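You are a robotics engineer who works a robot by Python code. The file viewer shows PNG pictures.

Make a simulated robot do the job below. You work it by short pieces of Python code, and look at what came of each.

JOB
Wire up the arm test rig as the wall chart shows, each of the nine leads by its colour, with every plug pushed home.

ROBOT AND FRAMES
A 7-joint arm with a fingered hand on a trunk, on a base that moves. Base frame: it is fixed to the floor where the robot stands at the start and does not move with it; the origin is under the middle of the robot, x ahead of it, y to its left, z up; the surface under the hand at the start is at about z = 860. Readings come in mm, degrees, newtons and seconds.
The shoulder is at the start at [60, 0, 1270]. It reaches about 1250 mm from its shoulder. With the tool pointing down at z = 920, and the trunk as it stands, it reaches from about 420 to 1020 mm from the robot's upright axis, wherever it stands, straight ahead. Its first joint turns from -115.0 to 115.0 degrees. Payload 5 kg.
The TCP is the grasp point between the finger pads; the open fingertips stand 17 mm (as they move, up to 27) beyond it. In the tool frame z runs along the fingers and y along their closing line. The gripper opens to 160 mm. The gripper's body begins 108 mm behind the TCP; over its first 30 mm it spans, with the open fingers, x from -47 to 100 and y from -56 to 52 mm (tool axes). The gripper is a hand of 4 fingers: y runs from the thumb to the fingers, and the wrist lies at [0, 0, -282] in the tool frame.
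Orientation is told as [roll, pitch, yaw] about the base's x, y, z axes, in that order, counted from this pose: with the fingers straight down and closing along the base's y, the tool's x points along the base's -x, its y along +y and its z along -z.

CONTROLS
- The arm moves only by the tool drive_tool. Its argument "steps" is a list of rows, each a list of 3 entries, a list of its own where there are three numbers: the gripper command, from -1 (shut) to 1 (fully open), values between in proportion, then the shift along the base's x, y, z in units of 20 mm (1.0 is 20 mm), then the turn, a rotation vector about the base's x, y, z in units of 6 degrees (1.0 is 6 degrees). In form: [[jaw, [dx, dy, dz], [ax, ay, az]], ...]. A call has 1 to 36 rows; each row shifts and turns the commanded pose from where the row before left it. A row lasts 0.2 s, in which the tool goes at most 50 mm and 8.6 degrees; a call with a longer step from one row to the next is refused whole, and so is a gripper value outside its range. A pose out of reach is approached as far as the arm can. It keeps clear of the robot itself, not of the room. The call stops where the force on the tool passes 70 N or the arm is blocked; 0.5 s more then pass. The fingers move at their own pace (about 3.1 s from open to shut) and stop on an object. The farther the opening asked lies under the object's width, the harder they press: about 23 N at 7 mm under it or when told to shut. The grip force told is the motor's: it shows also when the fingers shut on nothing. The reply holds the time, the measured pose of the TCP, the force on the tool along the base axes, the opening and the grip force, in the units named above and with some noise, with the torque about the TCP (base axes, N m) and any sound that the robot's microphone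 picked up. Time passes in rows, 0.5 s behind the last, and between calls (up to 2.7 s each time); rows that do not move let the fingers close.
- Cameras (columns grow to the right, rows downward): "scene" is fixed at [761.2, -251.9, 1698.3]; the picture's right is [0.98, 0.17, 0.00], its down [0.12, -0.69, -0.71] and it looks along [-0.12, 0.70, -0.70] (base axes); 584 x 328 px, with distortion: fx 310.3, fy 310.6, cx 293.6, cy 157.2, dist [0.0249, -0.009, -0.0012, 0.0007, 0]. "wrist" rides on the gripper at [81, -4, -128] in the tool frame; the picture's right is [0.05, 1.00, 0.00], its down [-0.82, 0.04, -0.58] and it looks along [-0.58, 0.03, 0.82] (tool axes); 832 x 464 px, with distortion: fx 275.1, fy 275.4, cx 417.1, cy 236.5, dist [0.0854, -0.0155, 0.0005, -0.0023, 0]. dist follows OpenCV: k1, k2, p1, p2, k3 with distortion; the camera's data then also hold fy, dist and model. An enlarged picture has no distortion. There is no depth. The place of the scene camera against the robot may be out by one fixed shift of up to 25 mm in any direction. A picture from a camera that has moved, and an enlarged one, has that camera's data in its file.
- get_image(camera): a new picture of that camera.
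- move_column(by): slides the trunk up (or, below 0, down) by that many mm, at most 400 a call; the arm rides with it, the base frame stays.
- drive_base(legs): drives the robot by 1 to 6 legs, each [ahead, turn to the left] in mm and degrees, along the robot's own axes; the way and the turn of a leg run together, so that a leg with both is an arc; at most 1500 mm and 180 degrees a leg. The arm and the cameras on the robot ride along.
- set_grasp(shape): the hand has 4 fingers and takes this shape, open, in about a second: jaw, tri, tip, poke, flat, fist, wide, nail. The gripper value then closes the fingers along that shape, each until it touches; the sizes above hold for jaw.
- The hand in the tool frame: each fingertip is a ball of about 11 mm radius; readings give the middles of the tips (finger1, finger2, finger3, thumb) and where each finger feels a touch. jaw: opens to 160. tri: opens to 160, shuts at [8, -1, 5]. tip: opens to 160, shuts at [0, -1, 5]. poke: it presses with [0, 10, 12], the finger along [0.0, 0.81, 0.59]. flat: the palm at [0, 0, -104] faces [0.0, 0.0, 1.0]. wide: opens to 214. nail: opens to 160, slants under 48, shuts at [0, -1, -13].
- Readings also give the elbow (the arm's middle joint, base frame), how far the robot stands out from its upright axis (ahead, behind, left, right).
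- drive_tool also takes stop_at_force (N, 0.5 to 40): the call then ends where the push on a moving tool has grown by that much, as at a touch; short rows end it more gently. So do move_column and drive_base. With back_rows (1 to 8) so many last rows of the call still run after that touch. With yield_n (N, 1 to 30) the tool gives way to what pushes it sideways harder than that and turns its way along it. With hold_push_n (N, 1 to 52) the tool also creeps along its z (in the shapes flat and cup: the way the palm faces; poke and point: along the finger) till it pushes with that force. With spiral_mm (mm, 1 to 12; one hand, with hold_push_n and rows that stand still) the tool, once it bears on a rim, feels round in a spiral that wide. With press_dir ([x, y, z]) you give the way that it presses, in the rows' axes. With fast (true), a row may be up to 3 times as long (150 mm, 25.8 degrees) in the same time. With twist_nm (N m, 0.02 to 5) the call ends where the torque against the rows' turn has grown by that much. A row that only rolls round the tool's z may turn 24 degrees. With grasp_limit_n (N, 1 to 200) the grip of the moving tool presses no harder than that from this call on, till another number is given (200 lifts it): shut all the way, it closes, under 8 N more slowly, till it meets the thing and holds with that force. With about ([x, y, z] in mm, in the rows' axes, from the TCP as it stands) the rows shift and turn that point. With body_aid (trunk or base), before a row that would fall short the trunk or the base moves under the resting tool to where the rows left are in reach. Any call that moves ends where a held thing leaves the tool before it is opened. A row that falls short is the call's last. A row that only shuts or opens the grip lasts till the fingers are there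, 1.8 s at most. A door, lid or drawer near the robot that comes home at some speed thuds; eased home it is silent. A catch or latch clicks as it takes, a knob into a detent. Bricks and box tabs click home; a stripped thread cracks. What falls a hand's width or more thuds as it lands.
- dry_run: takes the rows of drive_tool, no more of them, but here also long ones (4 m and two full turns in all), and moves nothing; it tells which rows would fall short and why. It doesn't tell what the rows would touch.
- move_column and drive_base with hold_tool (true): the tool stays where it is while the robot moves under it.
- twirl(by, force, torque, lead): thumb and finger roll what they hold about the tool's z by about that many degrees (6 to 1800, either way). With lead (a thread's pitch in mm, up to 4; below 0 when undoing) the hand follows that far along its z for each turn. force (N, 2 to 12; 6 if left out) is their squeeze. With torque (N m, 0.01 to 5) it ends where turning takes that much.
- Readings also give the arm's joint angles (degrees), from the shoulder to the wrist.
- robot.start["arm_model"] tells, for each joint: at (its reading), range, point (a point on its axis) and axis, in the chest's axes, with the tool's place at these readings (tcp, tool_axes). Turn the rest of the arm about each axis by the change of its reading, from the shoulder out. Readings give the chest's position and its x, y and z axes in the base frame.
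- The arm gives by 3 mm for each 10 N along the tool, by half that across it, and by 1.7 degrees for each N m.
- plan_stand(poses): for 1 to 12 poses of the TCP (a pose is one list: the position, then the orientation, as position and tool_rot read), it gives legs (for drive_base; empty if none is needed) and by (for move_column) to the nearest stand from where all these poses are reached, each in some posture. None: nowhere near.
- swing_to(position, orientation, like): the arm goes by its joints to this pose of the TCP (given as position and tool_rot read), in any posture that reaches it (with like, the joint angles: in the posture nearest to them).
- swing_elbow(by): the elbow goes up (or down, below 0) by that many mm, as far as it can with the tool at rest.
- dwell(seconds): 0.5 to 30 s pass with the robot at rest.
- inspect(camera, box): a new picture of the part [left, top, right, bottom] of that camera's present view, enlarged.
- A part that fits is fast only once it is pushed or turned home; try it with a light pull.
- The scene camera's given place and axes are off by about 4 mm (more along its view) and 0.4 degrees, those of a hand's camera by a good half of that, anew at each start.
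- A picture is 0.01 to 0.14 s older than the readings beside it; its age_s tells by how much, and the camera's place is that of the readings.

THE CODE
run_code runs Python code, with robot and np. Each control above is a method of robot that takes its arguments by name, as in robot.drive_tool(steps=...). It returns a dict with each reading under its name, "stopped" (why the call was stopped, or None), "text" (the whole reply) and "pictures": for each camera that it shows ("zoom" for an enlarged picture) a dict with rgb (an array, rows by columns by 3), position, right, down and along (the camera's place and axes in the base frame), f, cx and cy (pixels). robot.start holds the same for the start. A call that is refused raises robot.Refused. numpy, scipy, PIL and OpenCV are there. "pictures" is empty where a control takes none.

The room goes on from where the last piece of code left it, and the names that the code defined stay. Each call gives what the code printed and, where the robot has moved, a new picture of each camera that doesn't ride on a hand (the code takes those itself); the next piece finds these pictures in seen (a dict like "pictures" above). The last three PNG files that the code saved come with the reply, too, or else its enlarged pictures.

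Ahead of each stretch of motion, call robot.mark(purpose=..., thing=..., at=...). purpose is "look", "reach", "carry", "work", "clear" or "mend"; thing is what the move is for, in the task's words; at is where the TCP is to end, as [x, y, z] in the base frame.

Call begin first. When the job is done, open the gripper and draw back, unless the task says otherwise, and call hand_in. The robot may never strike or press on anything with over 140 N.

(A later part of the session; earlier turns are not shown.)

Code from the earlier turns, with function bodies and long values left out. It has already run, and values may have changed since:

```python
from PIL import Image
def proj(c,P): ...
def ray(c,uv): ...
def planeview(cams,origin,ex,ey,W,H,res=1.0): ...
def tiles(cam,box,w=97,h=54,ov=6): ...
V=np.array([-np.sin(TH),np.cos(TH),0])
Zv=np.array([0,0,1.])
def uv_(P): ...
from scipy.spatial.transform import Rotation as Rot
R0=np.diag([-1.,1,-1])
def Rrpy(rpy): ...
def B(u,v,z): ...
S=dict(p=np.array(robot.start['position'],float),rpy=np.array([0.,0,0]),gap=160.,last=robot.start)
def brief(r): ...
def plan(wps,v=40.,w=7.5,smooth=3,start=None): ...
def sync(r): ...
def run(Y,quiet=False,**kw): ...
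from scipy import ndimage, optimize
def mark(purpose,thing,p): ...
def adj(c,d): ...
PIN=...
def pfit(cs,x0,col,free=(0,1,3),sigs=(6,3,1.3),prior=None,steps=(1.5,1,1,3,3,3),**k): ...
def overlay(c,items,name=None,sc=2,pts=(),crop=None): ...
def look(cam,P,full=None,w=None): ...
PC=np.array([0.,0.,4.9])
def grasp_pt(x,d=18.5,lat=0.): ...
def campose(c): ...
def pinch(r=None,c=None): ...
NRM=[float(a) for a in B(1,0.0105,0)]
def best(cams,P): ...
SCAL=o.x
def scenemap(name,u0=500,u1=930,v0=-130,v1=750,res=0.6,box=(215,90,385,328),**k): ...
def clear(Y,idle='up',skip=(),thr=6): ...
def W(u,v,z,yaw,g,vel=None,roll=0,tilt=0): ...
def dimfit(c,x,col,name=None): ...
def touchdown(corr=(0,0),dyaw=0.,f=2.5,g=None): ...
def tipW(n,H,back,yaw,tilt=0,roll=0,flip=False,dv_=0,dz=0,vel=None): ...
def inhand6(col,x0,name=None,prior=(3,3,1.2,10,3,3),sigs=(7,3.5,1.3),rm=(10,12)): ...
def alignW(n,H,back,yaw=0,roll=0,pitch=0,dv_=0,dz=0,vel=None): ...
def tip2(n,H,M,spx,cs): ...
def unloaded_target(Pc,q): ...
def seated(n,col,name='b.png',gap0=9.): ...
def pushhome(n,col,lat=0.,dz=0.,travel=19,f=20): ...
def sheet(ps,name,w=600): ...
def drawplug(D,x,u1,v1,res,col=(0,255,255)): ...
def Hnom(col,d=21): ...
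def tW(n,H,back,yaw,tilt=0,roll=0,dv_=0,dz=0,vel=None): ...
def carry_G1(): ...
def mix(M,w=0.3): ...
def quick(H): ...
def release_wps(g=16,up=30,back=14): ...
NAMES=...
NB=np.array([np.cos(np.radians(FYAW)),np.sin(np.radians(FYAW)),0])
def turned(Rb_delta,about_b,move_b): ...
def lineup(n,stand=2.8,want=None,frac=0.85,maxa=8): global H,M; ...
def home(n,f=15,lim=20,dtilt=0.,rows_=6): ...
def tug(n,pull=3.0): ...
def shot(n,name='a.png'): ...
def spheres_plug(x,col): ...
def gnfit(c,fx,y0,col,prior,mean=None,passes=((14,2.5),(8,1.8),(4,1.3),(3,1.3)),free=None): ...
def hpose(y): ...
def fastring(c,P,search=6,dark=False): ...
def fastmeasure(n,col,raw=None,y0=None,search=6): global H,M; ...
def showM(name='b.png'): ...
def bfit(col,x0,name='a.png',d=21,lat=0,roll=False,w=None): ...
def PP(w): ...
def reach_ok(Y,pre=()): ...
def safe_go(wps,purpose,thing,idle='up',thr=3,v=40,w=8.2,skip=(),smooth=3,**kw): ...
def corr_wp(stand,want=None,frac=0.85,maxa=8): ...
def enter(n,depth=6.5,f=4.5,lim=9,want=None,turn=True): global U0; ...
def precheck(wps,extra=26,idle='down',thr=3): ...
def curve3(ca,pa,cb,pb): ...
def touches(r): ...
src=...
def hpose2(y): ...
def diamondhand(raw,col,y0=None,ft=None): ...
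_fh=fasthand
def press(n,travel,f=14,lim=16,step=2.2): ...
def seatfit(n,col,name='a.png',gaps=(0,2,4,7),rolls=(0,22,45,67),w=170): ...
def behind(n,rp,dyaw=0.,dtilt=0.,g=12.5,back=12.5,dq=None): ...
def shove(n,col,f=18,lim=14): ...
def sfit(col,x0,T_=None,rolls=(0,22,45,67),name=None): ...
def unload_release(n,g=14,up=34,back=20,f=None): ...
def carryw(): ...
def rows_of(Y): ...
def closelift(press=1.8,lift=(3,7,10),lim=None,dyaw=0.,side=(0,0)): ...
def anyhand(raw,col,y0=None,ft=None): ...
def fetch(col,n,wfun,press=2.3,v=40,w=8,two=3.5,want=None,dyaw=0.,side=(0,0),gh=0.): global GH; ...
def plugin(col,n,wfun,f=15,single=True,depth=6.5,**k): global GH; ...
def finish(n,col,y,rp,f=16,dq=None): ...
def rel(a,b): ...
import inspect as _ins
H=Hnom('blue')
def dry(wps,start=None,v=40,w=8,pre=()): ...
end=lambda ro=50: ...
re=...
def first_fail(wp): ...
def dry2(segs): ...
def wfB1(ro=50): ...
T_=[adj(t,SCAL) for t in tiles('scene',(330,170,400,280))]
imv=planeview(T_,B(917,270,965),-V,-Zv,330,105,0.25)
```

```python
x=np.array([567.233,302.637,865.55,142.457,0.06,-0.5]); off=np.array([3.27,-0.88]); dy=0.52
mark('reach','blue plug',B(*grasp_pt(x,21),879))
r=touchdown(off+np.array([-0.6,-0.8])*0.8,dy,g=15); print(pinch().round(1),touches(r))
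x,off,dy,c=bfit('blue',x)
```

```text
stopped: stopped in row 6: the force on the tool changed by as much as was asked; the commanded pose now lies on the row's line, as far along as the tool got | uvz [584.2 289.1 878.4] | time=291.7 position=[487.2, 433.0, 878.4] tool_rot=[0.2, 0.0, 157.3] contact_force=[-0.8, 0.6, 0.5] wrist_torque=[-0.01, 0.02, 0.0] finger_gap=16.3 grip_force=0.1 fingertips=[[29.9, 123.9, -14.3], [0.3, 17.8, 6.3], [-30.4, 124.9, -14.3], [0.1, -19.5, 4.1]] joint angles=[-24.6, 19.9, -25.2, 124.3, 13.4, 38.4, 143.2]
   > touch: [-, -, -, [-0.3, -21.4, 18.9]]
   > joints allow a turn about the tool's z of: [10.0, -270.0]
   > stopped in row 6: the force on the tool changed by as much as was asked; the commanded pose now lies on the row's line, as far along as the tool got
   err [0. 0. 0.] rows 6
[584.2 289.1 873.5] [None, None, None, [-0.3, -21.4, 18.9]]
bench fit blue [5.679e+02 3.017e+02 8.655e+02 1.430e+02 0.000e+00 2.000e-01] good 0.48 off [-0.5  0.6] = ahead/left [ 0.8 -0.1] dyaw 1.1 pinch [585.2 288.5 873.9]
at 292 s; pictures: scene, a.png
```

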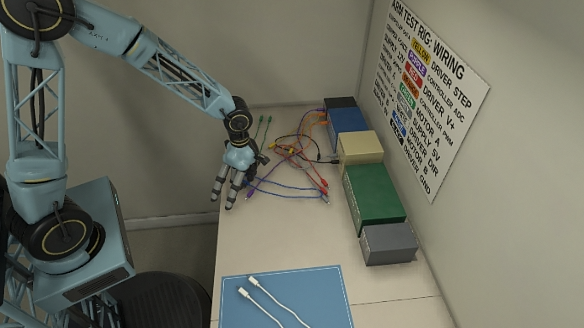

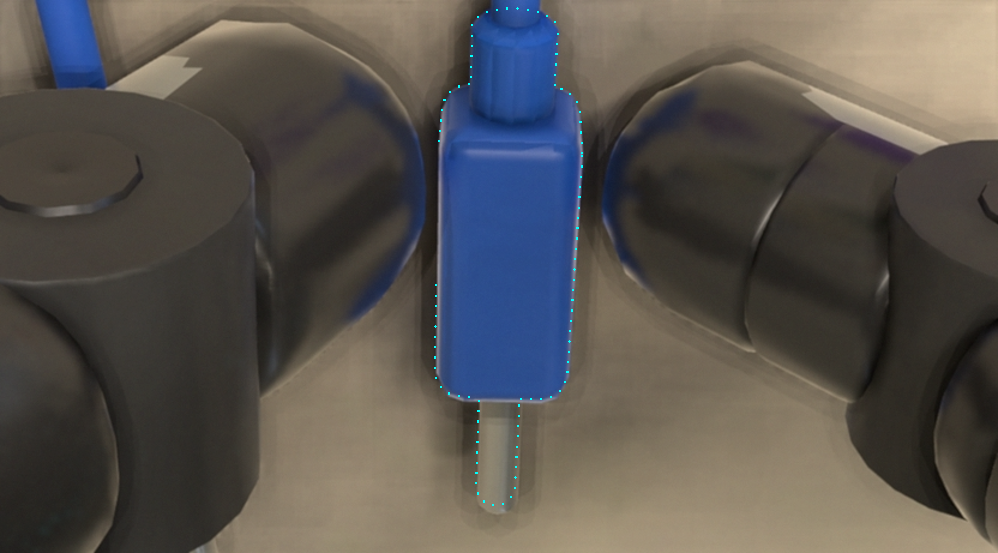

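```python
H=Hnom('blue'); GH=0.
if precheck(wfB1()):
    plugin('blue','MB',wfB1,single=False,depth=8)
    brief(S['last'])
```

```text
clear: {} of 38
39 rows
lifted: t 293.6 stopped None gap 11.8 grip 8.9 [[29.5, 95.0, 5.2], [0.2, 12.9, 4.3], [-30.0, 95.9, 3.5], [-0.5, -17.3, 2.7]] [None, [0.3, 5.1, 4.9], None, [0.3, -7.5, 6.8]]
carried: t 302.3 stopped None gap 11.7 grip 9.0 force [ 0.1 -0.7 -0.4] [None, [-0.3, 4.9, 6.2], None, [-0.6, -7.2, 6.9]] [[29.5, 95.0, 5.2], [0.2, 12.9, 4.3], [-29.4, 94.5, 4.2], [-0.5, -17.3, 2.7]]
in hand: d 21.9 lat -0.48 yaw 0.3 pitch 4.0 z -13.1 roll 0.2 good [0.46, 0.46, 0.23, 0.46, 0.36] tip [ 38.2  -0.3 -10.4]
ring [917.7   9.3 899.9] R 7.70 score 58 | by ring [5.19 4.79 0.56] by plane [5.33 4.91 0.47] | axis yaw -5.2 pitch 4.9 | 0.58s
in hand: d 21.9 lat -0.45 yaw 0.7 pitch 4.3 z -13.0 roll 3.2 good [0.48] tip [ 38.2  -0.  -10.1]
ring [917.7   7.4 901.9] R 7.65 score 64 | by ring [ 3.59 -1.08 -0.82] by plane [ 2.99 -1.66 -0.35] | axis yaw -0.6 pitch 1.3 | 0.13s
enter: t 305.1 stopped None depth 7.2 force [-3.9 -0.6  0.3] gap 9.6 False
stopped: None | uvz [886.   -1.6 910.9] | time=305.1 position=[855.0, 232.2, 910.9] tool_rot=[49.7, 2.1, 18.1] contact_force=[-3.6, -1.6, 0.3] wrist_torque=[0.02, 0.04, 0.05] finger_gap=9.6 grip_force=12.0 fingertips=[[29.5, 95.0, 5.2], [0.1, 12.3, 4.9], [-29.4, 94.5, 4.2], [-0.4, -17.7, 3.9]] joint angles=[26.8, 54.6, -30.8, 74.3, 64.2, 95.7, -137.2]
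   > touch: [-, [0.0, 5.3, 6.5], -, [0.9, -6.8, 7.7]]
   > joints allow a turn about the tool's z of: [310.0, 0.0]
at 305 s; pictures: scene, b.png, a.png
```

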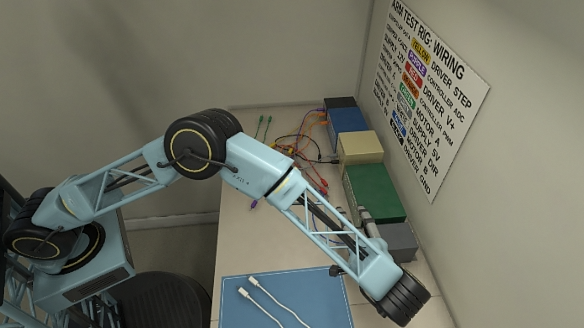

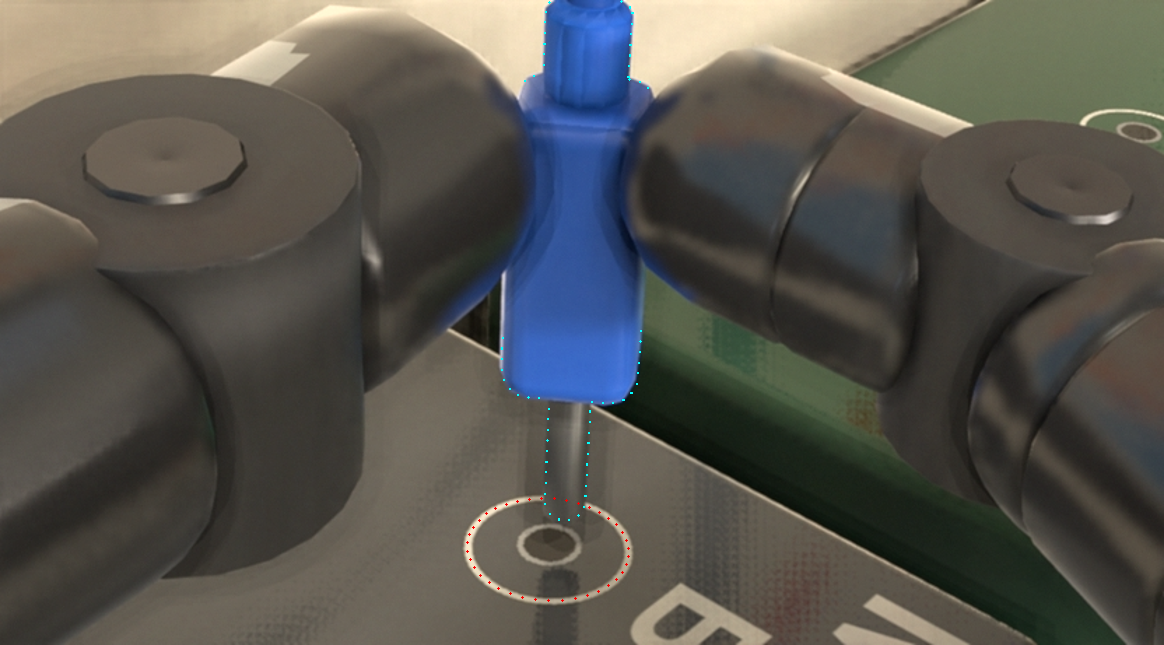

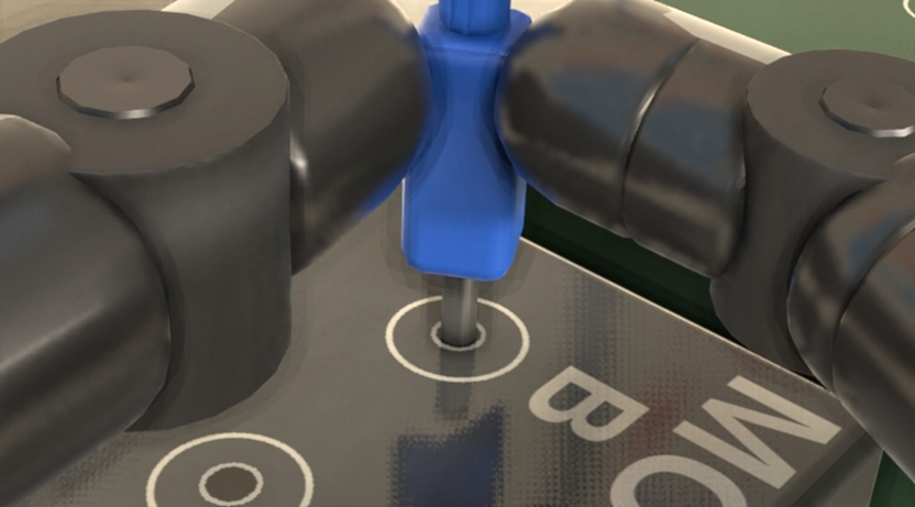

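```python
def deep_Y(n,col,y,rp,g=19,h=3.0,d=20,dq=None,dro=0.):
    """from the nail hold on an entered plug: open, sink round it, shut"""
    act=np.array(S['last']['position']); p0=S['p'].copy(); q0=S['rpy'].copy()
    R1=Rot.from_rotvec(np.array(NRM)*dro,degrees=True).as_matrix()@Rrpy(q0) if dq is None else Rrpy(dq)
    q1=Rot.from_matrix(R1@R0.T).as_euler('xyz',degrees=True); q1[2]+=360*np.round((q0[2]-q1[2])/360)
    zt=uv_(R1@np.array([0,0,1.])); yt=uv_(R1@np.array([0,1.,0])); tgt=rp+NB*(27.3-d)-zt*h+yt*0.6
    p1=p0+B(*(NB*uv_(act-p0)[0]*0.9)); p3=p1+B(*tgt)+Rrpy(q0)@PC-R1@PC
    Y=np.vstack([np.r_[p0,q0,0],np.r_[p1,q0,g]])
    Y=np.vstack([Y,np.r_[p1,q0,g],plan([(p3,q1,g,5)],w=6,smooth=1,start=(p1,q0,g))[1:],np.r_[p3,q1,0],np.r_[p3,q1,0]])
    print('deep shift',uv_(p3-p0).round(1)); return Y
y,rp=seatfit('MB','blue',gaps=(7,9,11),rolls=(45,50,60))
for dro in (0,2,4):
    Y=deep_Y('MB','blue',y,rp,dro=dro); Y2=np.vstack([Y,np.r_[Y[-1,:3]+B(*(NB*(y[0]+7))),Y[-1,3:]]]); clear(Y2[1:],'both',thr=9); print(reach_ok(Y2))
```

```text
seat MB ring [917.7   7.4 901.4] 65 | gap 11.0 yaw 0.0 pitch 0.5 roll 57 good 0.48 | rear - pinch [-5.8  6.7 -6. ]
deep shift [ 1.8  4.9 -3.6]
clear: {'motor': (-3.8, 'thumb', 6), 'driver': (6.5, 'idle', 3)} of 7
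True
deep shift [ 1.8  4.7 -3.8]
clear: {'motor': (-3.8, 'thumb', 6), 'driver': (8.6, 'idle', 3), 'bench': (8.1, 'thumb', 3)} of 7
True
deep shift [ 1.8  4.5 -4. ]
clear: {'motor': (-3.8, 'thumb', 6), 'bench': (5.3, 'thumb', 3)} of 7
True
at 305 s; pictures: scene, a.png
```

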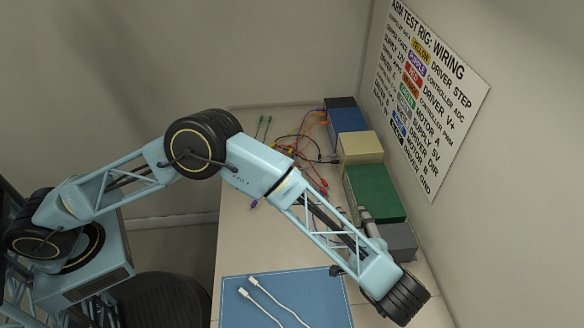

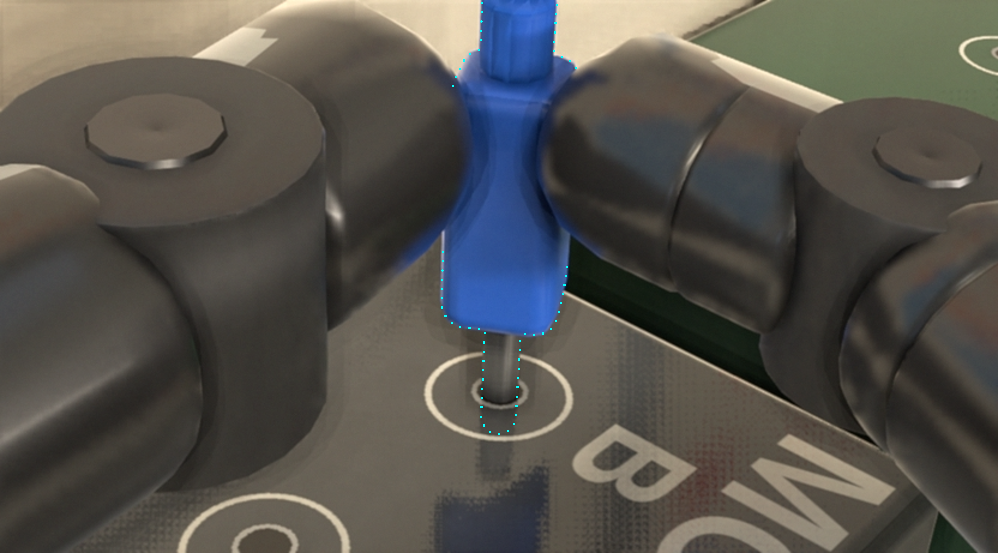

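```python
def deep(n,col,y,rp,f=17,over=7,**k):
    global U0,GH
    GH=0.; Y=deep_Y(n,col,y,rp,**k); Y2=np.vstack([Y,np.r_[Y[-1,:3]+B(*(NB*y[0])),Y[-1,3:]]]); bad=clear(Y2[1:],'both',thr=6)
    if not all(b[0]>0.5 for b in bad.values()): print('NOT MOVED'); return False
    mark('work',f'{col} plug into {NAMES[n]}',Y2[-1,:3]); r=run(Y,grasp_limit_n=20,quiet=True)
    print('re-pinched',r['time'],r['stopped'],'gap',r['finger_gap'],'grip',r['grip_force'],touches(r),uv_(r['contact_force']).round(1))
    if r['stopped'] or touches(r)[1] is None or touches(r)[3] is None: return False
    U0=uv_(r['position'])[0]-(PIN[col][0]-y[0])
    ok=press(n,y[0]+over,f=f,lim=20)
    if ok: tug(n)
    return ok
ok=deep('MB','blue',y,rp,dro=1,h=1.5,d=21)
y,rp=seatfit('MB','blue',gaps=(0,2,5),rolls=(45,50,60))
```

```text
deep shift [ 0.7  5.9 -4.7]
clear: {'motor': (4.3, 'thumb', 6)} of 7
re-pinched 308.6 None gap 9.1 grip 19.9 [None, [-0.2, 7.3, 5.9], None, [0.3, -4.9, 3.0]] [-1.5  0.7 -1.1]
press: t 310.6 stopped None depth 16.3 force [-16.7   0.3   1.1] gap 8.7 [None, [0.6, 7.8, 5.7], None, [0.6, -5.1, 2.7]] ['heard: snap']
tug: moved -0.4 force [ 7.6 -1.1 -0.2] []
seat MB ring [917.7   8.9 901.7] 28 | gap 0.6 yaw -1.1 pitch -0.1 roll 50 good 0.45 | rear - pinch [-8.   2.1 -0.7]
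at 312 s; pictures: scene, a.png
```

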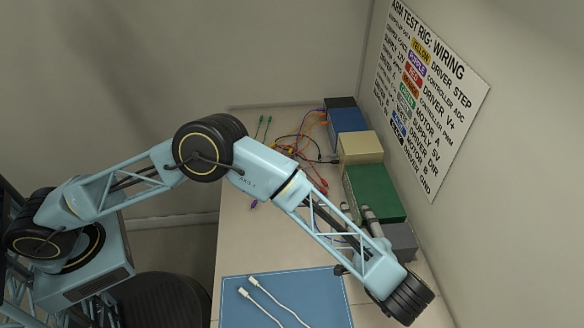

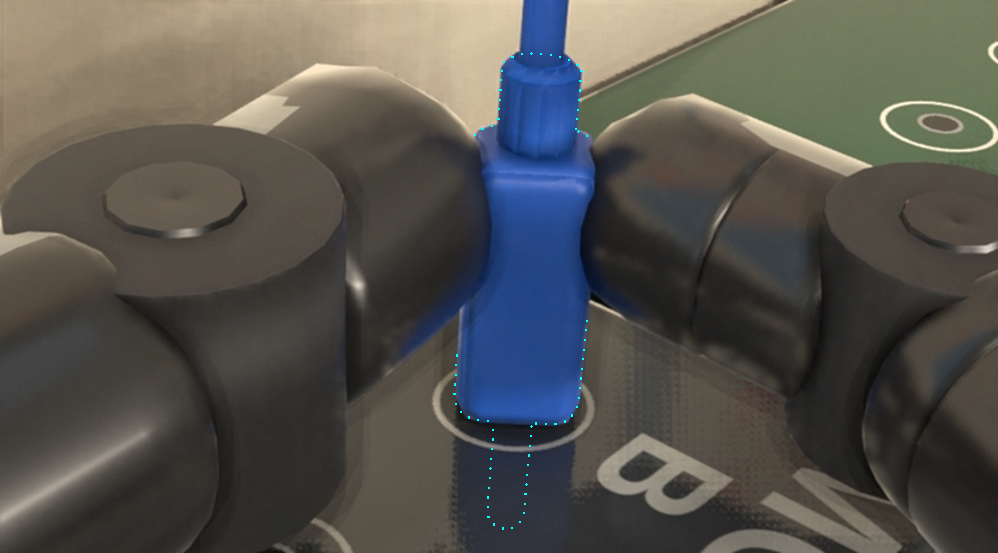

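```python
T=scenemap('a.png')
im=robot.get_image(camera='wrist')['pictures']['wrist']; Image.fromarray(np.asarray(im['rgb']).astype(np.uint8)).resize((1248,696)).save('b.png')
```

```text
at 312 s; pictures: a.png, b.png
```

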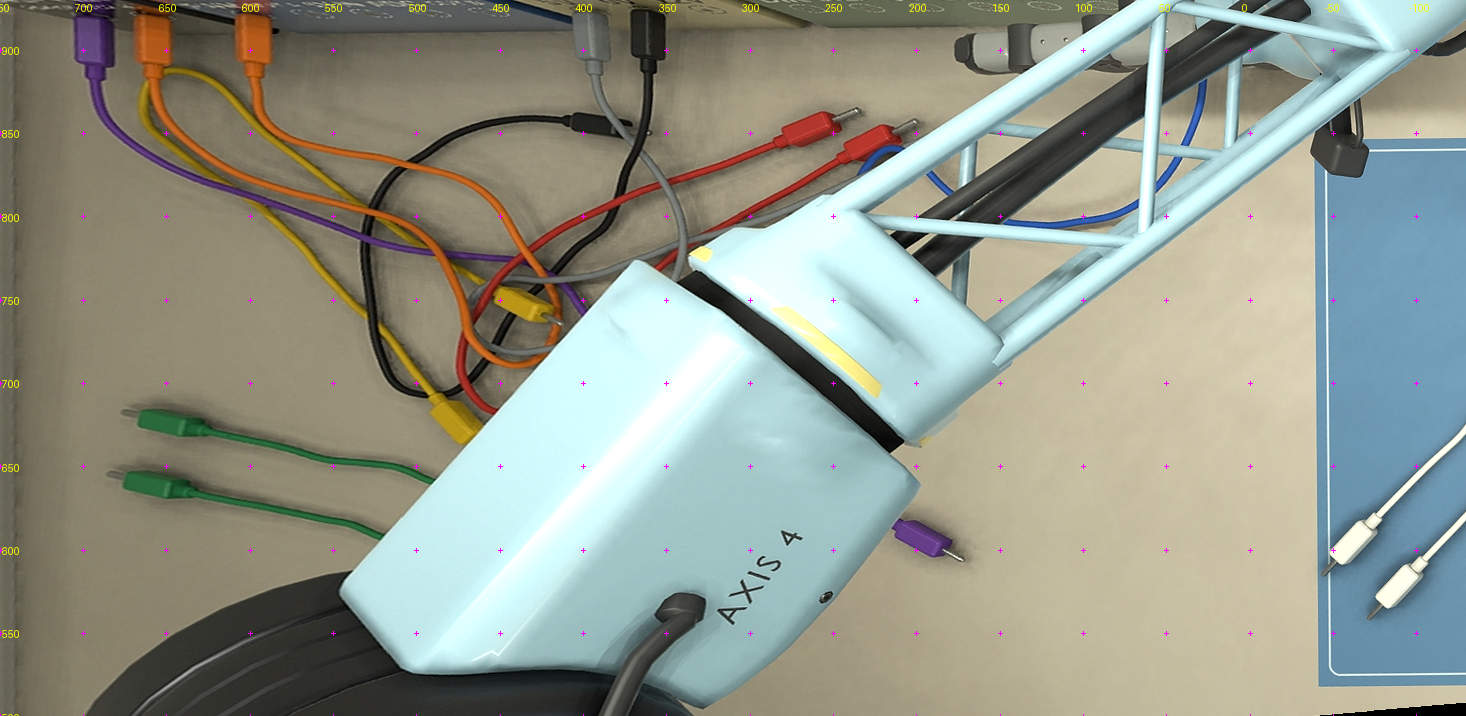

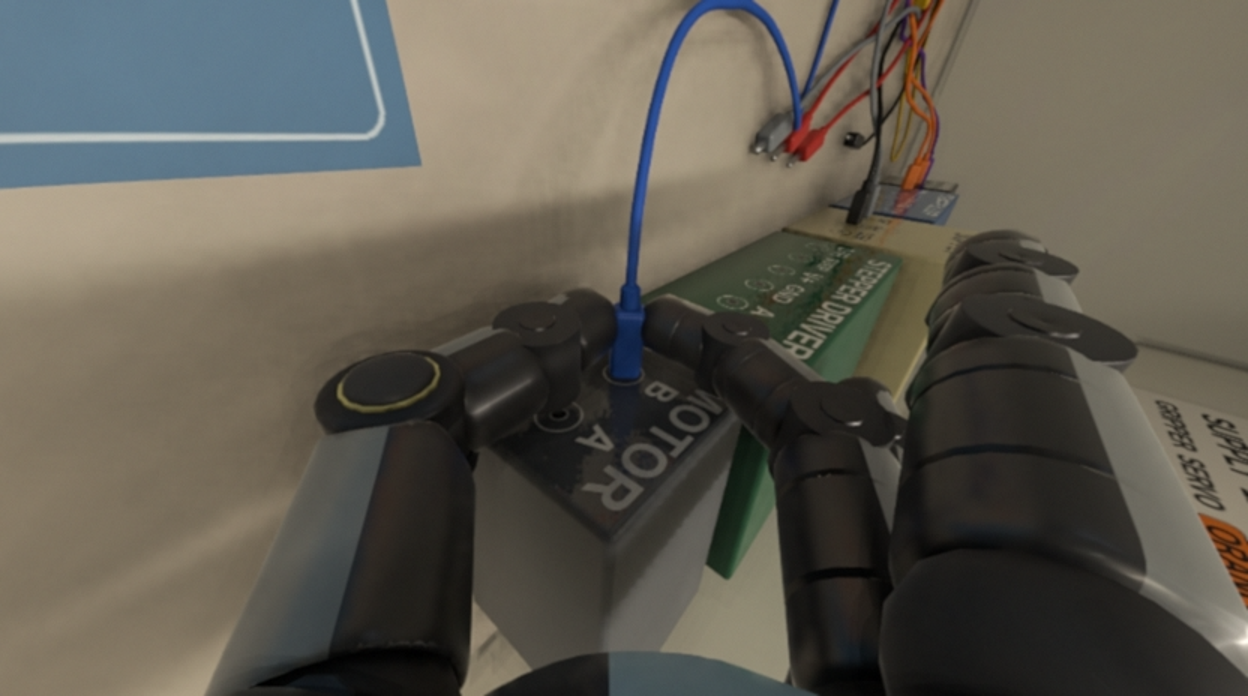

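```python
wr=release_wps(g=17,up=28,back=16)
wps=wr+[W(845,15,945,8,14,roll=38),W(818,120,945,40,14,roll=10),W(808,162,928,55,14)]
Y=plan(wps,v=30,w=6); print(len(Y)); bad=clear(Y[4:],'both',thr=8); ok=reach_ok(Y)
if ok and all(b[0]>1.5 for k,b in bad.items() if k not in('plug MB',)):
    mark('clear','blue plug in MOTOR B, on to the blue cord over the grey plug',wps[-1][0]); r=run(Y)
    T=scenemap('a.png',600,930,-50,480,0.4)
    cw=look('wrist',[830,190,868],w=330); overlay(cw,[],'b.png',1.4)
```

```text
20
clear: {'plug MB': (5.7, 'thumb', 0)} of 16
stopped: None | uvz [805.4 163.1 933.9] | time=316.6 position=[733.8, 369.8, 933.9] tool_rot=[0.1, 0.1, 70.6] contact_force=[-0.3, 0.1, 0.1] wrist_torque=[0.04, -0.04, -0.01] finger_gap=15.7 grip_force=0.2 fingertips=[[29.7, 122.6, -12.2], [-0.2, 17.0, 5.7], [-29.9, 125.0, -14.8], [0.0, -19.6, 3.2]] joint angles=[-15.2, 36.9, -43.7, 96.3, 29.0, 58.9, -158.3]
   > joints allow a turn about the tool's z of: [100.0, -40.0]
   err [-2.8  0.3  1. ] rows 19
at 317 s; pictures: scene, a.png, b.png
```

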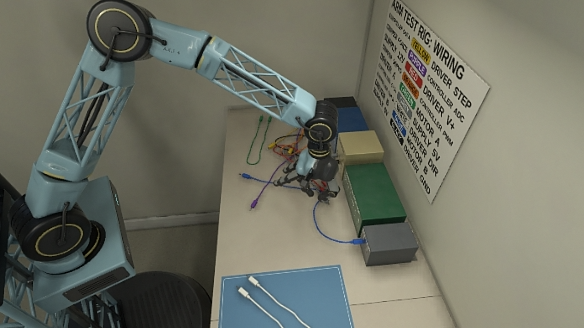

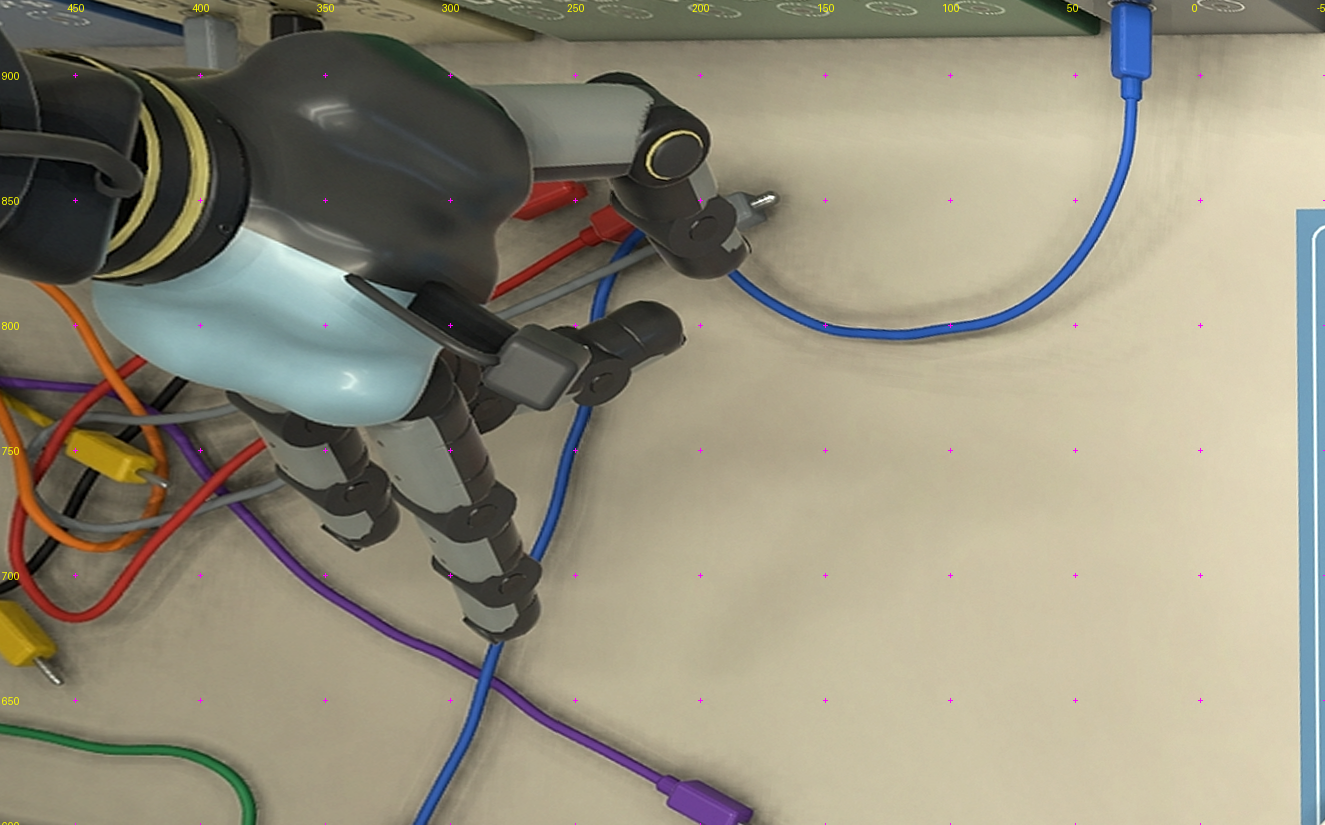

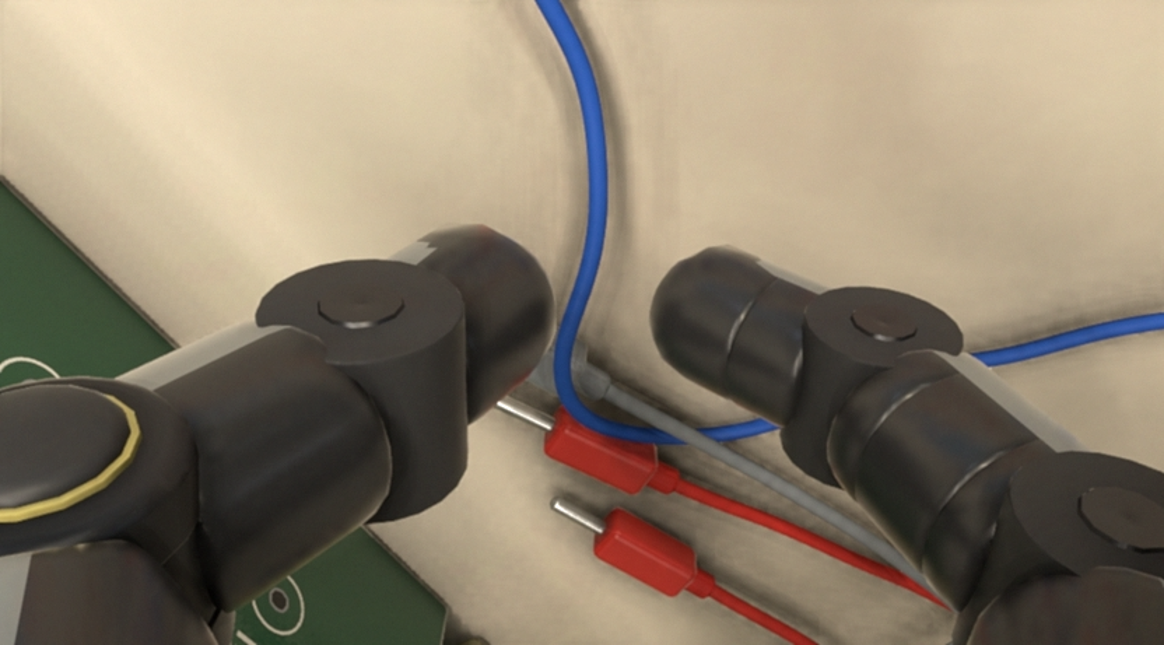

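```python
sync(S['last'])
def colmask(rgb,col):
    a=np.asarray(rgb,float)+5; R_,G_,B_=a[...,0],a[...,1],a[...,2]
    return {'blue':(B_>1.5*R_)&(B_>1.25*G_)&(B_>45),'red':(R_>1.9*G_)&(R_>1.9*B_)&(G_<1.35*B_+5)}[col]
cs=best(T,[810,160,866]); 
cs=look('scene',[815,140,866]); ms=colmask(cs['rgb'],'blue'); mw=colmask(cw['rgb'],'blue')
ds=ndimage.gaussian_filter(ndimage.distance_transform_edt(ms)-ndimage.distance_transform_edt(~ms),1)
print(mw.shape)
for row in range(10,290,20):
    xs_=np.where(mw[row,330:470])[0]
    if len(xs_)==0: continue
    a=(330+xs_.mean(),row); o,d=ray(cw,a); zs=np.linspace(858,905,189); P=o+((zs-o[2])/d[2])[:,None]*d; q,_=proj(cs,P)
    sc=ndimage.map_coordinates(ds,[q[:,1],q[:,0]],order=1,mode='nearest'); i=np.argmax(sc); k=sc>sc[i]-0.7
    print(row,uv_(P[i]).round(1),'score %.1f'%sc[i],'z range',zs[k].min().round(1),zs[k].max().round(1),'width %.1f'%(len(xs_)*np.linalg.norm(P[i]-o)/cw['f']))
overlay(cs,[],'a.png',2)
```

```text
(461, 832)
10 [794.8 127.9 885.5] score 3.3 z range 879.2 891.8 width 4.0
30 [795.8 133.8 882.2] score 3.3 z range 876.0 887.8 width 3.9
50 [796.8 139.1 881.8] score 2.9 z range 876.0 885.2 width 3.9
70 [798.8 144.8 879.2] score 2.9 z range 875.5 883.5 width 3.7
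90 [800.8 149.7 879.2] score 3.0 z range 876.2 882.5 width 3.5
110 [803.1 154.4 880. ] score 2.8 z range 876.8 882.5 width 3.5
130 [805.9 159.5 879.5] score 3.0 z range 876.8 883.0 width 3.6
150 [808.9 164.3 880. ] score 2.9 z range 877.2 882.8 width 3.6
170 [812.3 168.5 881.2] score 2.8 z range 878.5 883.8 width 3.4
190 [816.4 173.  881.8] score 3.0 z range 879.2 884.5 width 3.4
210 [821.6 178.  880.8] score -5.3 z range 873.5 887.5 width 3.5
230 [825.4 180.4 885.2] score -16.4 z range 874.5 894.2 width 3.4
250 [822.8 175.  905. ] score -25.8 z range 901.0 905.0 width 3.1
270 [826.4 180.1 905. ] score -17.5 z range 902.8 905.0 width 3.2
at 317 s; pictures: a.png
```

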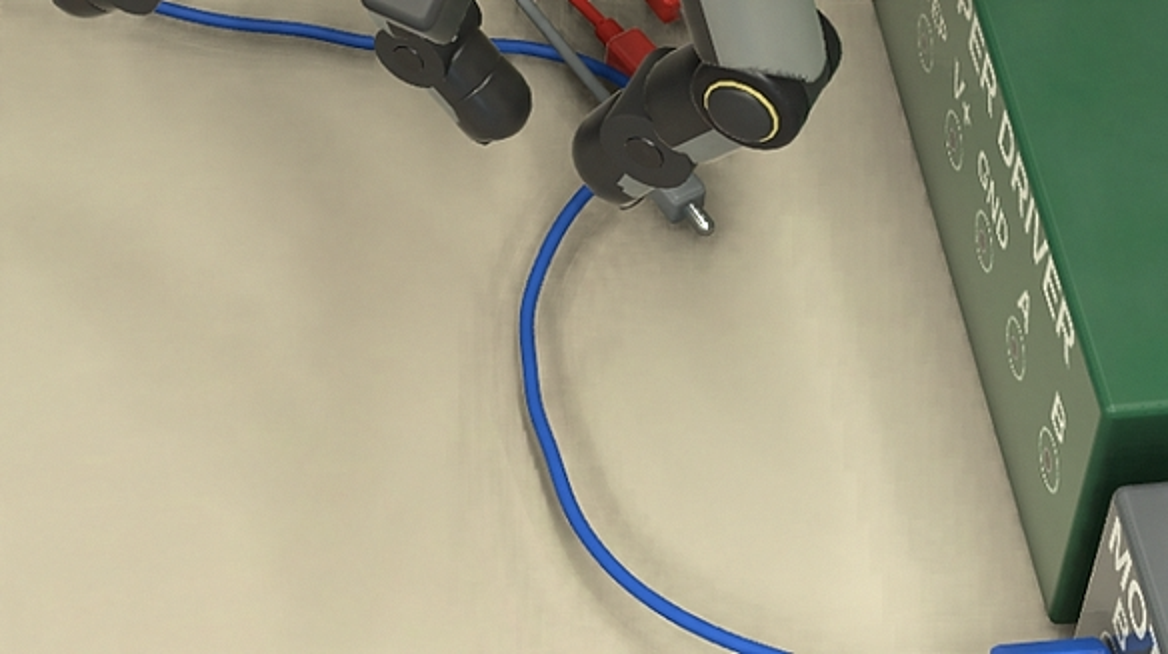

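```python
def wfit(col,x0,c,rolls=(0,-22,22,45),name=None,mask=True):
    pt,Rt=campose(c['raw']); ft=S['last']['fingertips']; c['mask']=[]
    if mask:
        for P,rr in ((ft[1],12.0),(ft[3],14.5)):
            for dy_,dz_ in ((0,0.5),(8,-12),(16,-22)):
                q,Z=proj(c,pt+Rt@np.array([0,P[1]+np.sign(P[1])*dy_,P[2]+dz_])); c['mask'].append((q,rr*c['f']/Z))
    x1,s=pfit(c,[x0[0],x0[1],866.2,x0[2],0,0],col,sigs=(12,6,3),steps=(1,1,0.01,3,0.01,3))
    def fx(y):
        a=np.radians((y[3]+45)%90-45); return np.array([y[0],y[1],860.2+6*(np.cos(a)+abs(np.sin(a))),y[2],0,y[3]])
    res=[gnfit(c,fx,[x1[0],x1[1],x1[3],ro],col,(6,6,15,20),passes=((10,2),(6,1.5),(3,1.2),(3,1.0))) for ro in rolls]
    y,g=max(res,key=lambda t:t[1]); x=fx(y); x[5]=(x[5]+45)%90-45; print('wrist fit',col,x.round(1),[(round(b,2),round((a[3]+45)%90-45)) for a,b in res])
    if name: overlay(c,[(x,col)],name,1.2)
    return x
c=look('wrist',[845,225,868],w=150)
XRA=wfit('red',[850,214,-67],c); XRB=wfit('red',[856,251,-73],c); XG=wfit('grey',[848,182,-70],c)
overlay(c,[(XRA,'red'),(XRB,'red'),(XG,'grey')],'a.png',1.4)
overlay(cs,[(XRA,'red'),(XRB,'red'),(XG,'grey')],'b.png',2)
```

```text
wrist fit red [851.1 212.  866.7 -64.    0.   -4.8] [(0.41, 4), (0.42, -5), (0.41, 7), (0.36, -30)]
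wrist fit red [858.6 247.9 867.4 -68.5   0.   12.8] [(0.46, 12), (0.36, -8), (0.47, 13), (0.43, -28)]
wrist fit grey [845.  190.4 868.7 -69.9   0.   44.5] [(0.12, 1), (0.13, -19), (0.19, 16), (0.2, 45)]
at 317 s; pictures: a.png, b.png
```

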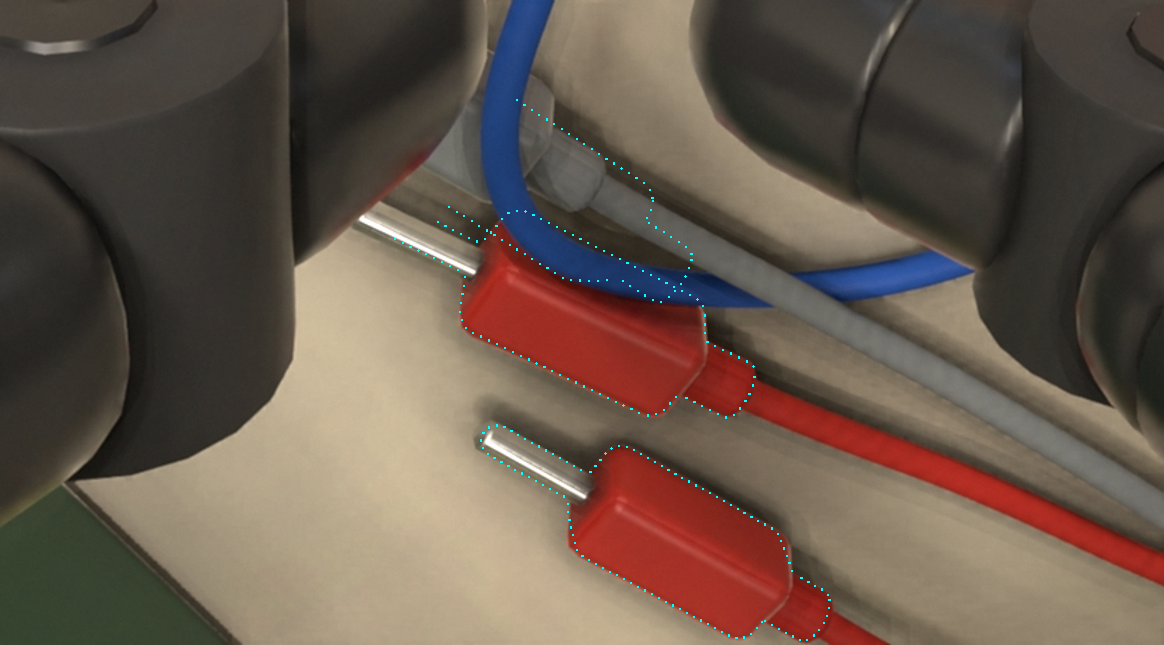

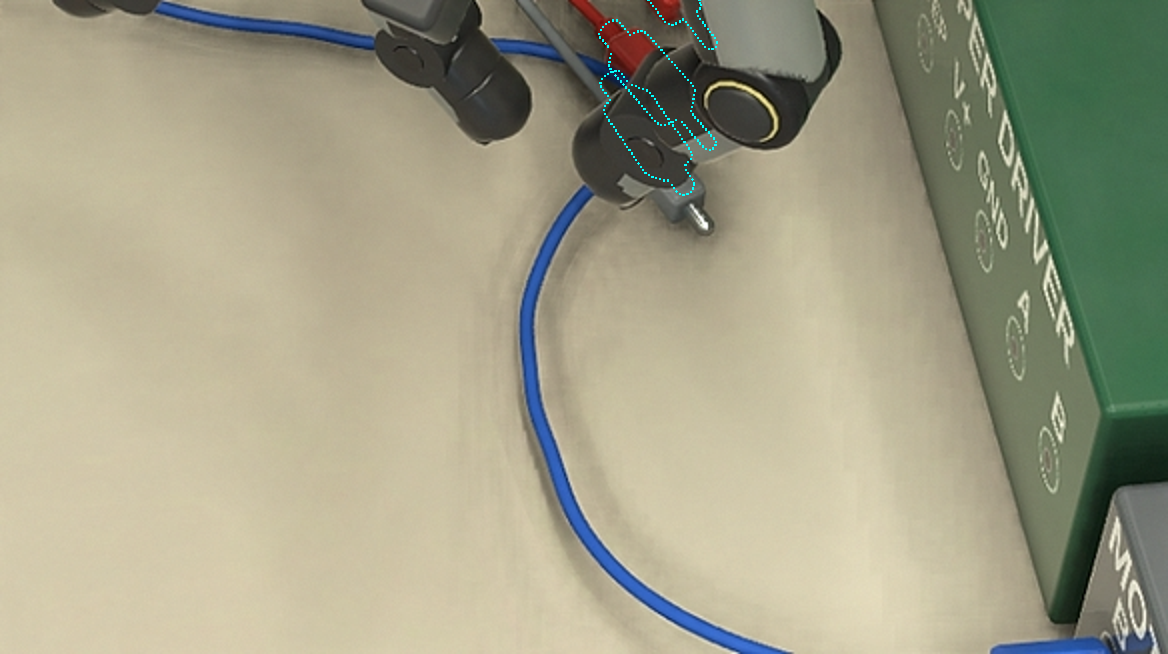

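```python
wps=[W(780,138,905,25,4),W(777,128,879,12,3,14),W(820,126,878,10,3,22),W(864,133,877.5,10,3,18),W(868,150,876.5,10,3,10),W(867,164,876,10,3,8)]
r=safe_go(wps,'work','blue cord, off the neck of the grey plug',thr=3,v=25)
print(pinch().round(1),touches(r))
c=look('wrist',[845,190,868],w=260); overlay(c,[],'a.png',1.3)
T=scenemap('b.png',600,930,-50,480,0.4)
```

```text
clear: {'bench': (1.5, 'nail', 15)} of 16
stopped: None | uvz [867.4 163.  879.3] | time=320.2 position=[793.6, 386.1, 879.3] tool_rot=[0.2, 0.2, 24.9] contact_force=[-0.1, 0.0, -0.2] wrist_torque=[0.02, -0.02, 0.04] finger_gap=4.0 grip_force=0.0 fingertips=[[30.3, 125.0, -15.3], [0.6, 11.9, 6.4], [-30.6, 122.8, -13.2], [0.0, -14.7, 3.5]] joint angles=[-14.5, 49.5, -49.8, 87.3, 40.9, 62.8, -119.3]
   > joints allow a turn about the tool's z of: [310.0, -90.0]
   err [ 0.6 -0.9 -1.6] rows 16
[867.3 163.  874.4] [None, None, None, None]
at 320 s; pictures: scene, a.png, b.png
```

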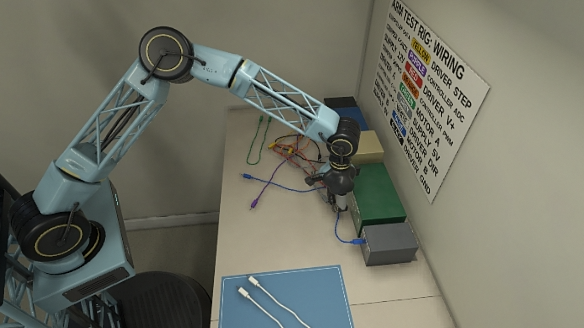

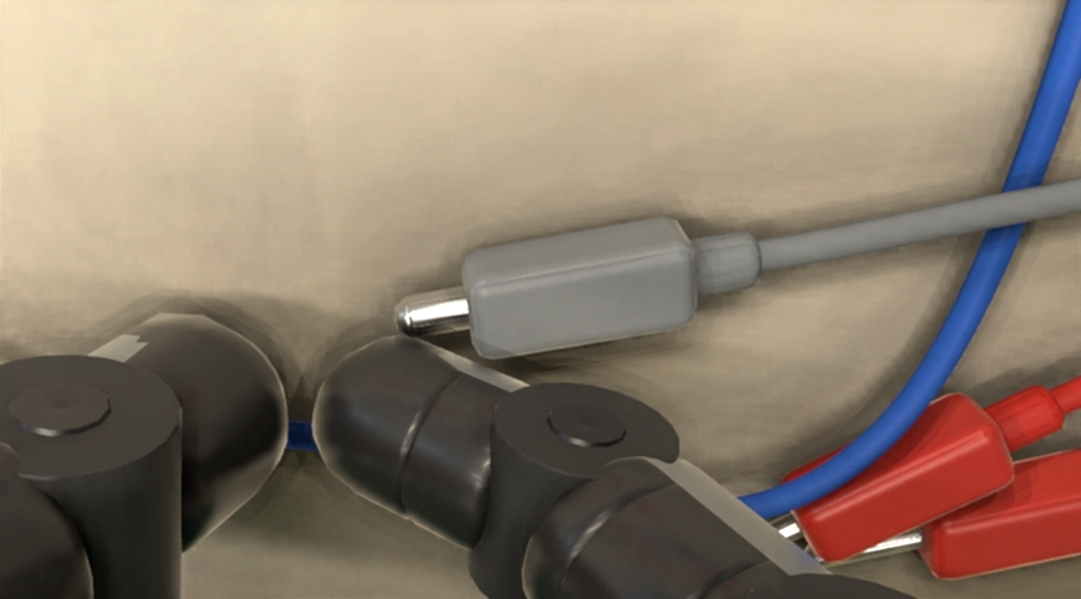

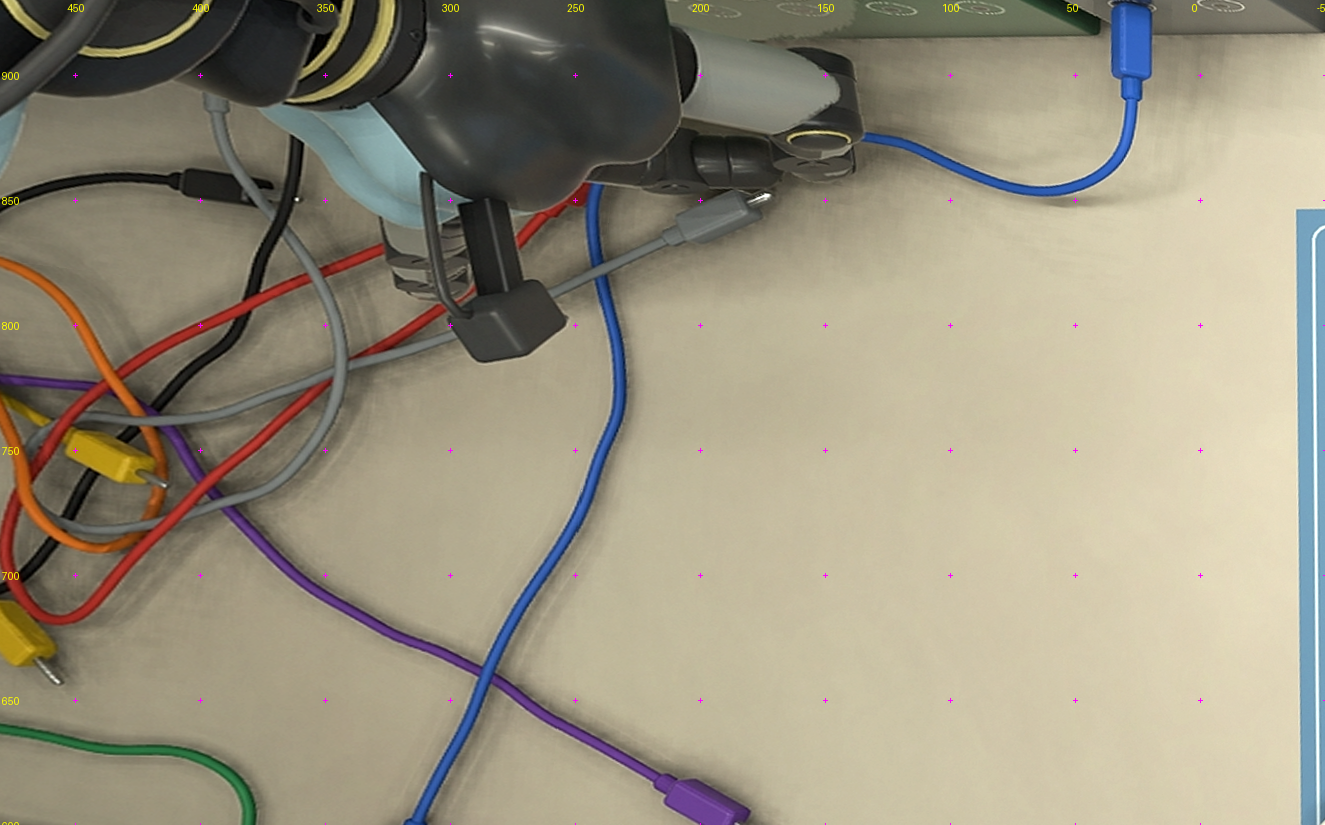

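```python
XG=wfit('grey',[847,178,-70],c)
c2=look('wrist',[860,235,868],w=260)
def onb(c,px,z=866.2):
    o,d=ray(c,px); return uv_(o+d*(z-o[2])/d[2])
for nm_,px in (('RA front',(805,525)),('RA rear',(985,425)),('RB front',(925,545))): print(nm_,onb(c,np.array(px)/1.3).round(1))
a_=onb(c,np.array((805,525))/1.3); b_=onb(c,np.array((985,425))/1.3); XRA=wfit('red',[a_[0],a_[1],np.degrees(np.arctan2(*(a_-b_)[[1,0]]))],c2)
a_=onb(c,np.array((925,545))/1.3); XRB=wfit('red',[a_[0],a_[1],-68],c2)
overlay(c2,[(XG,'grey'),(XRA,'red'),(XRB,'red')],'a.png',1.4)
```

```text
wrist fit grey [848.5 179.7 868.7 -66.7   0.  -43.3] [(0.24, 5), (0.13, -22), (0.25, 6), (0.25, -43)]
RA front [871.5 238.9 866.2]
RA rear [850.4 255.  866.2]
RB front [870.9 257.8 866.2]
wrist fit red [870.5 237.1 867.3 -43.7   0.   11.6] [(0.39, 12), (0.39, -33), (0.36, 27), (0.36, -36)]
wrist fit red [867.8 254.9 867.8 -62.    0.   18.2] [(0.35, 5), (0.32, -18), (0.35, 18), (0.35, -23)]
at 320 s; pictures: a.png
```

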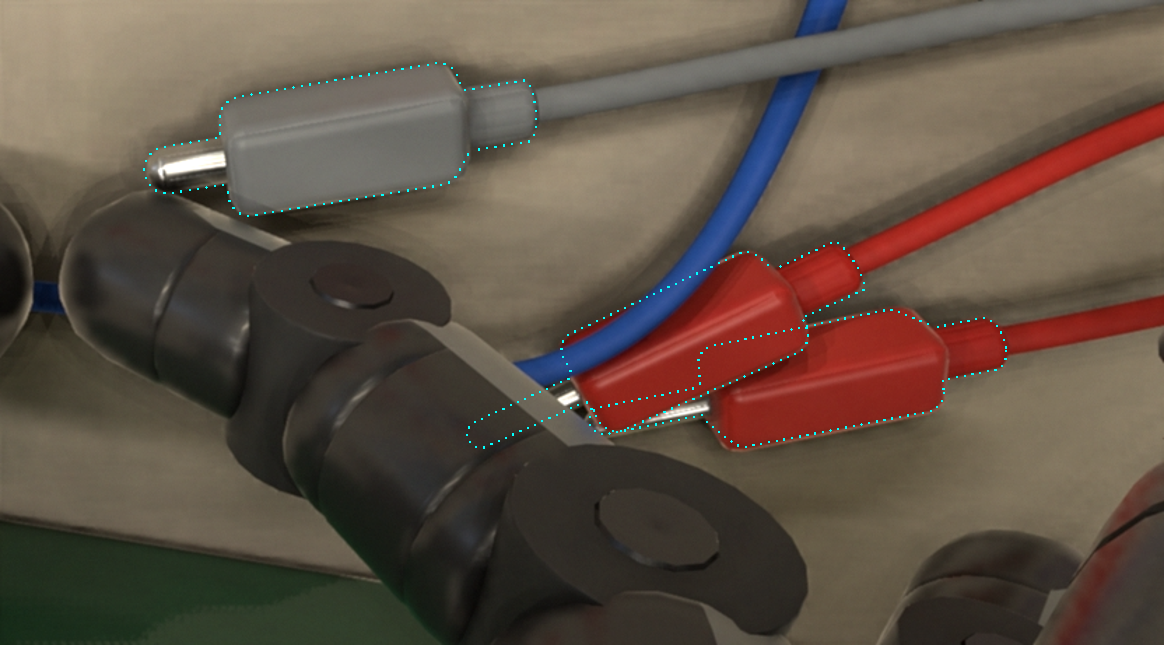

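```python
wps=[W(869.5,176,876.4,14,3,9),W(866,191,876.4,20,3,9),W(861,201,876.4,23,3,7),W(833,191,876.4,16,3,10),W(780,182,876.4,2,3,15),W(714,181,876.4,-10,3,15)]
r=safe_go(wps,'carry','grey plug, out from the wall',thr=3,v=25)
print(pinch().round(1),touches(r))
c=look('wrist',[700,185,868],w=260); overlay(c,[],'a.png',1.3)
T=scenemap('b.png',560,930,-50,500,0.4)
```

```text
clear: {'bench': (1.6, 'nail', 0)} of 18
stopped: None | uvz [714.  180.2 880.7] | time=324.4 position=[641.2, 362.2, 880.7] tool_rot=[0.2, -0.2, 5.1] contact_force=[0.0, 0.0, -0.2] wrist_torque=[-0.01, 0.0, 0.02] finger_gap=4.0 grip_force=0.0 fingertips=[[30.3, 125.0, -15.3], [0.6, 11.9, 6.4], [-30.6, 122.8, -13.2], [0.0, -14.7, 3.5]] joint angles=[-26.4, 35.1, -50.5, 112.3, 35.8, 49.5, -98.1]
   > joints allow a turn about the tool's z of: [0.0, -110.0]
   err [ 0.3 -0.8 -0.6] rows 18
[714.1 180.2 875.8] [None, None, None, None]
at 325 s; pictures: scene, a.png, b.png
```

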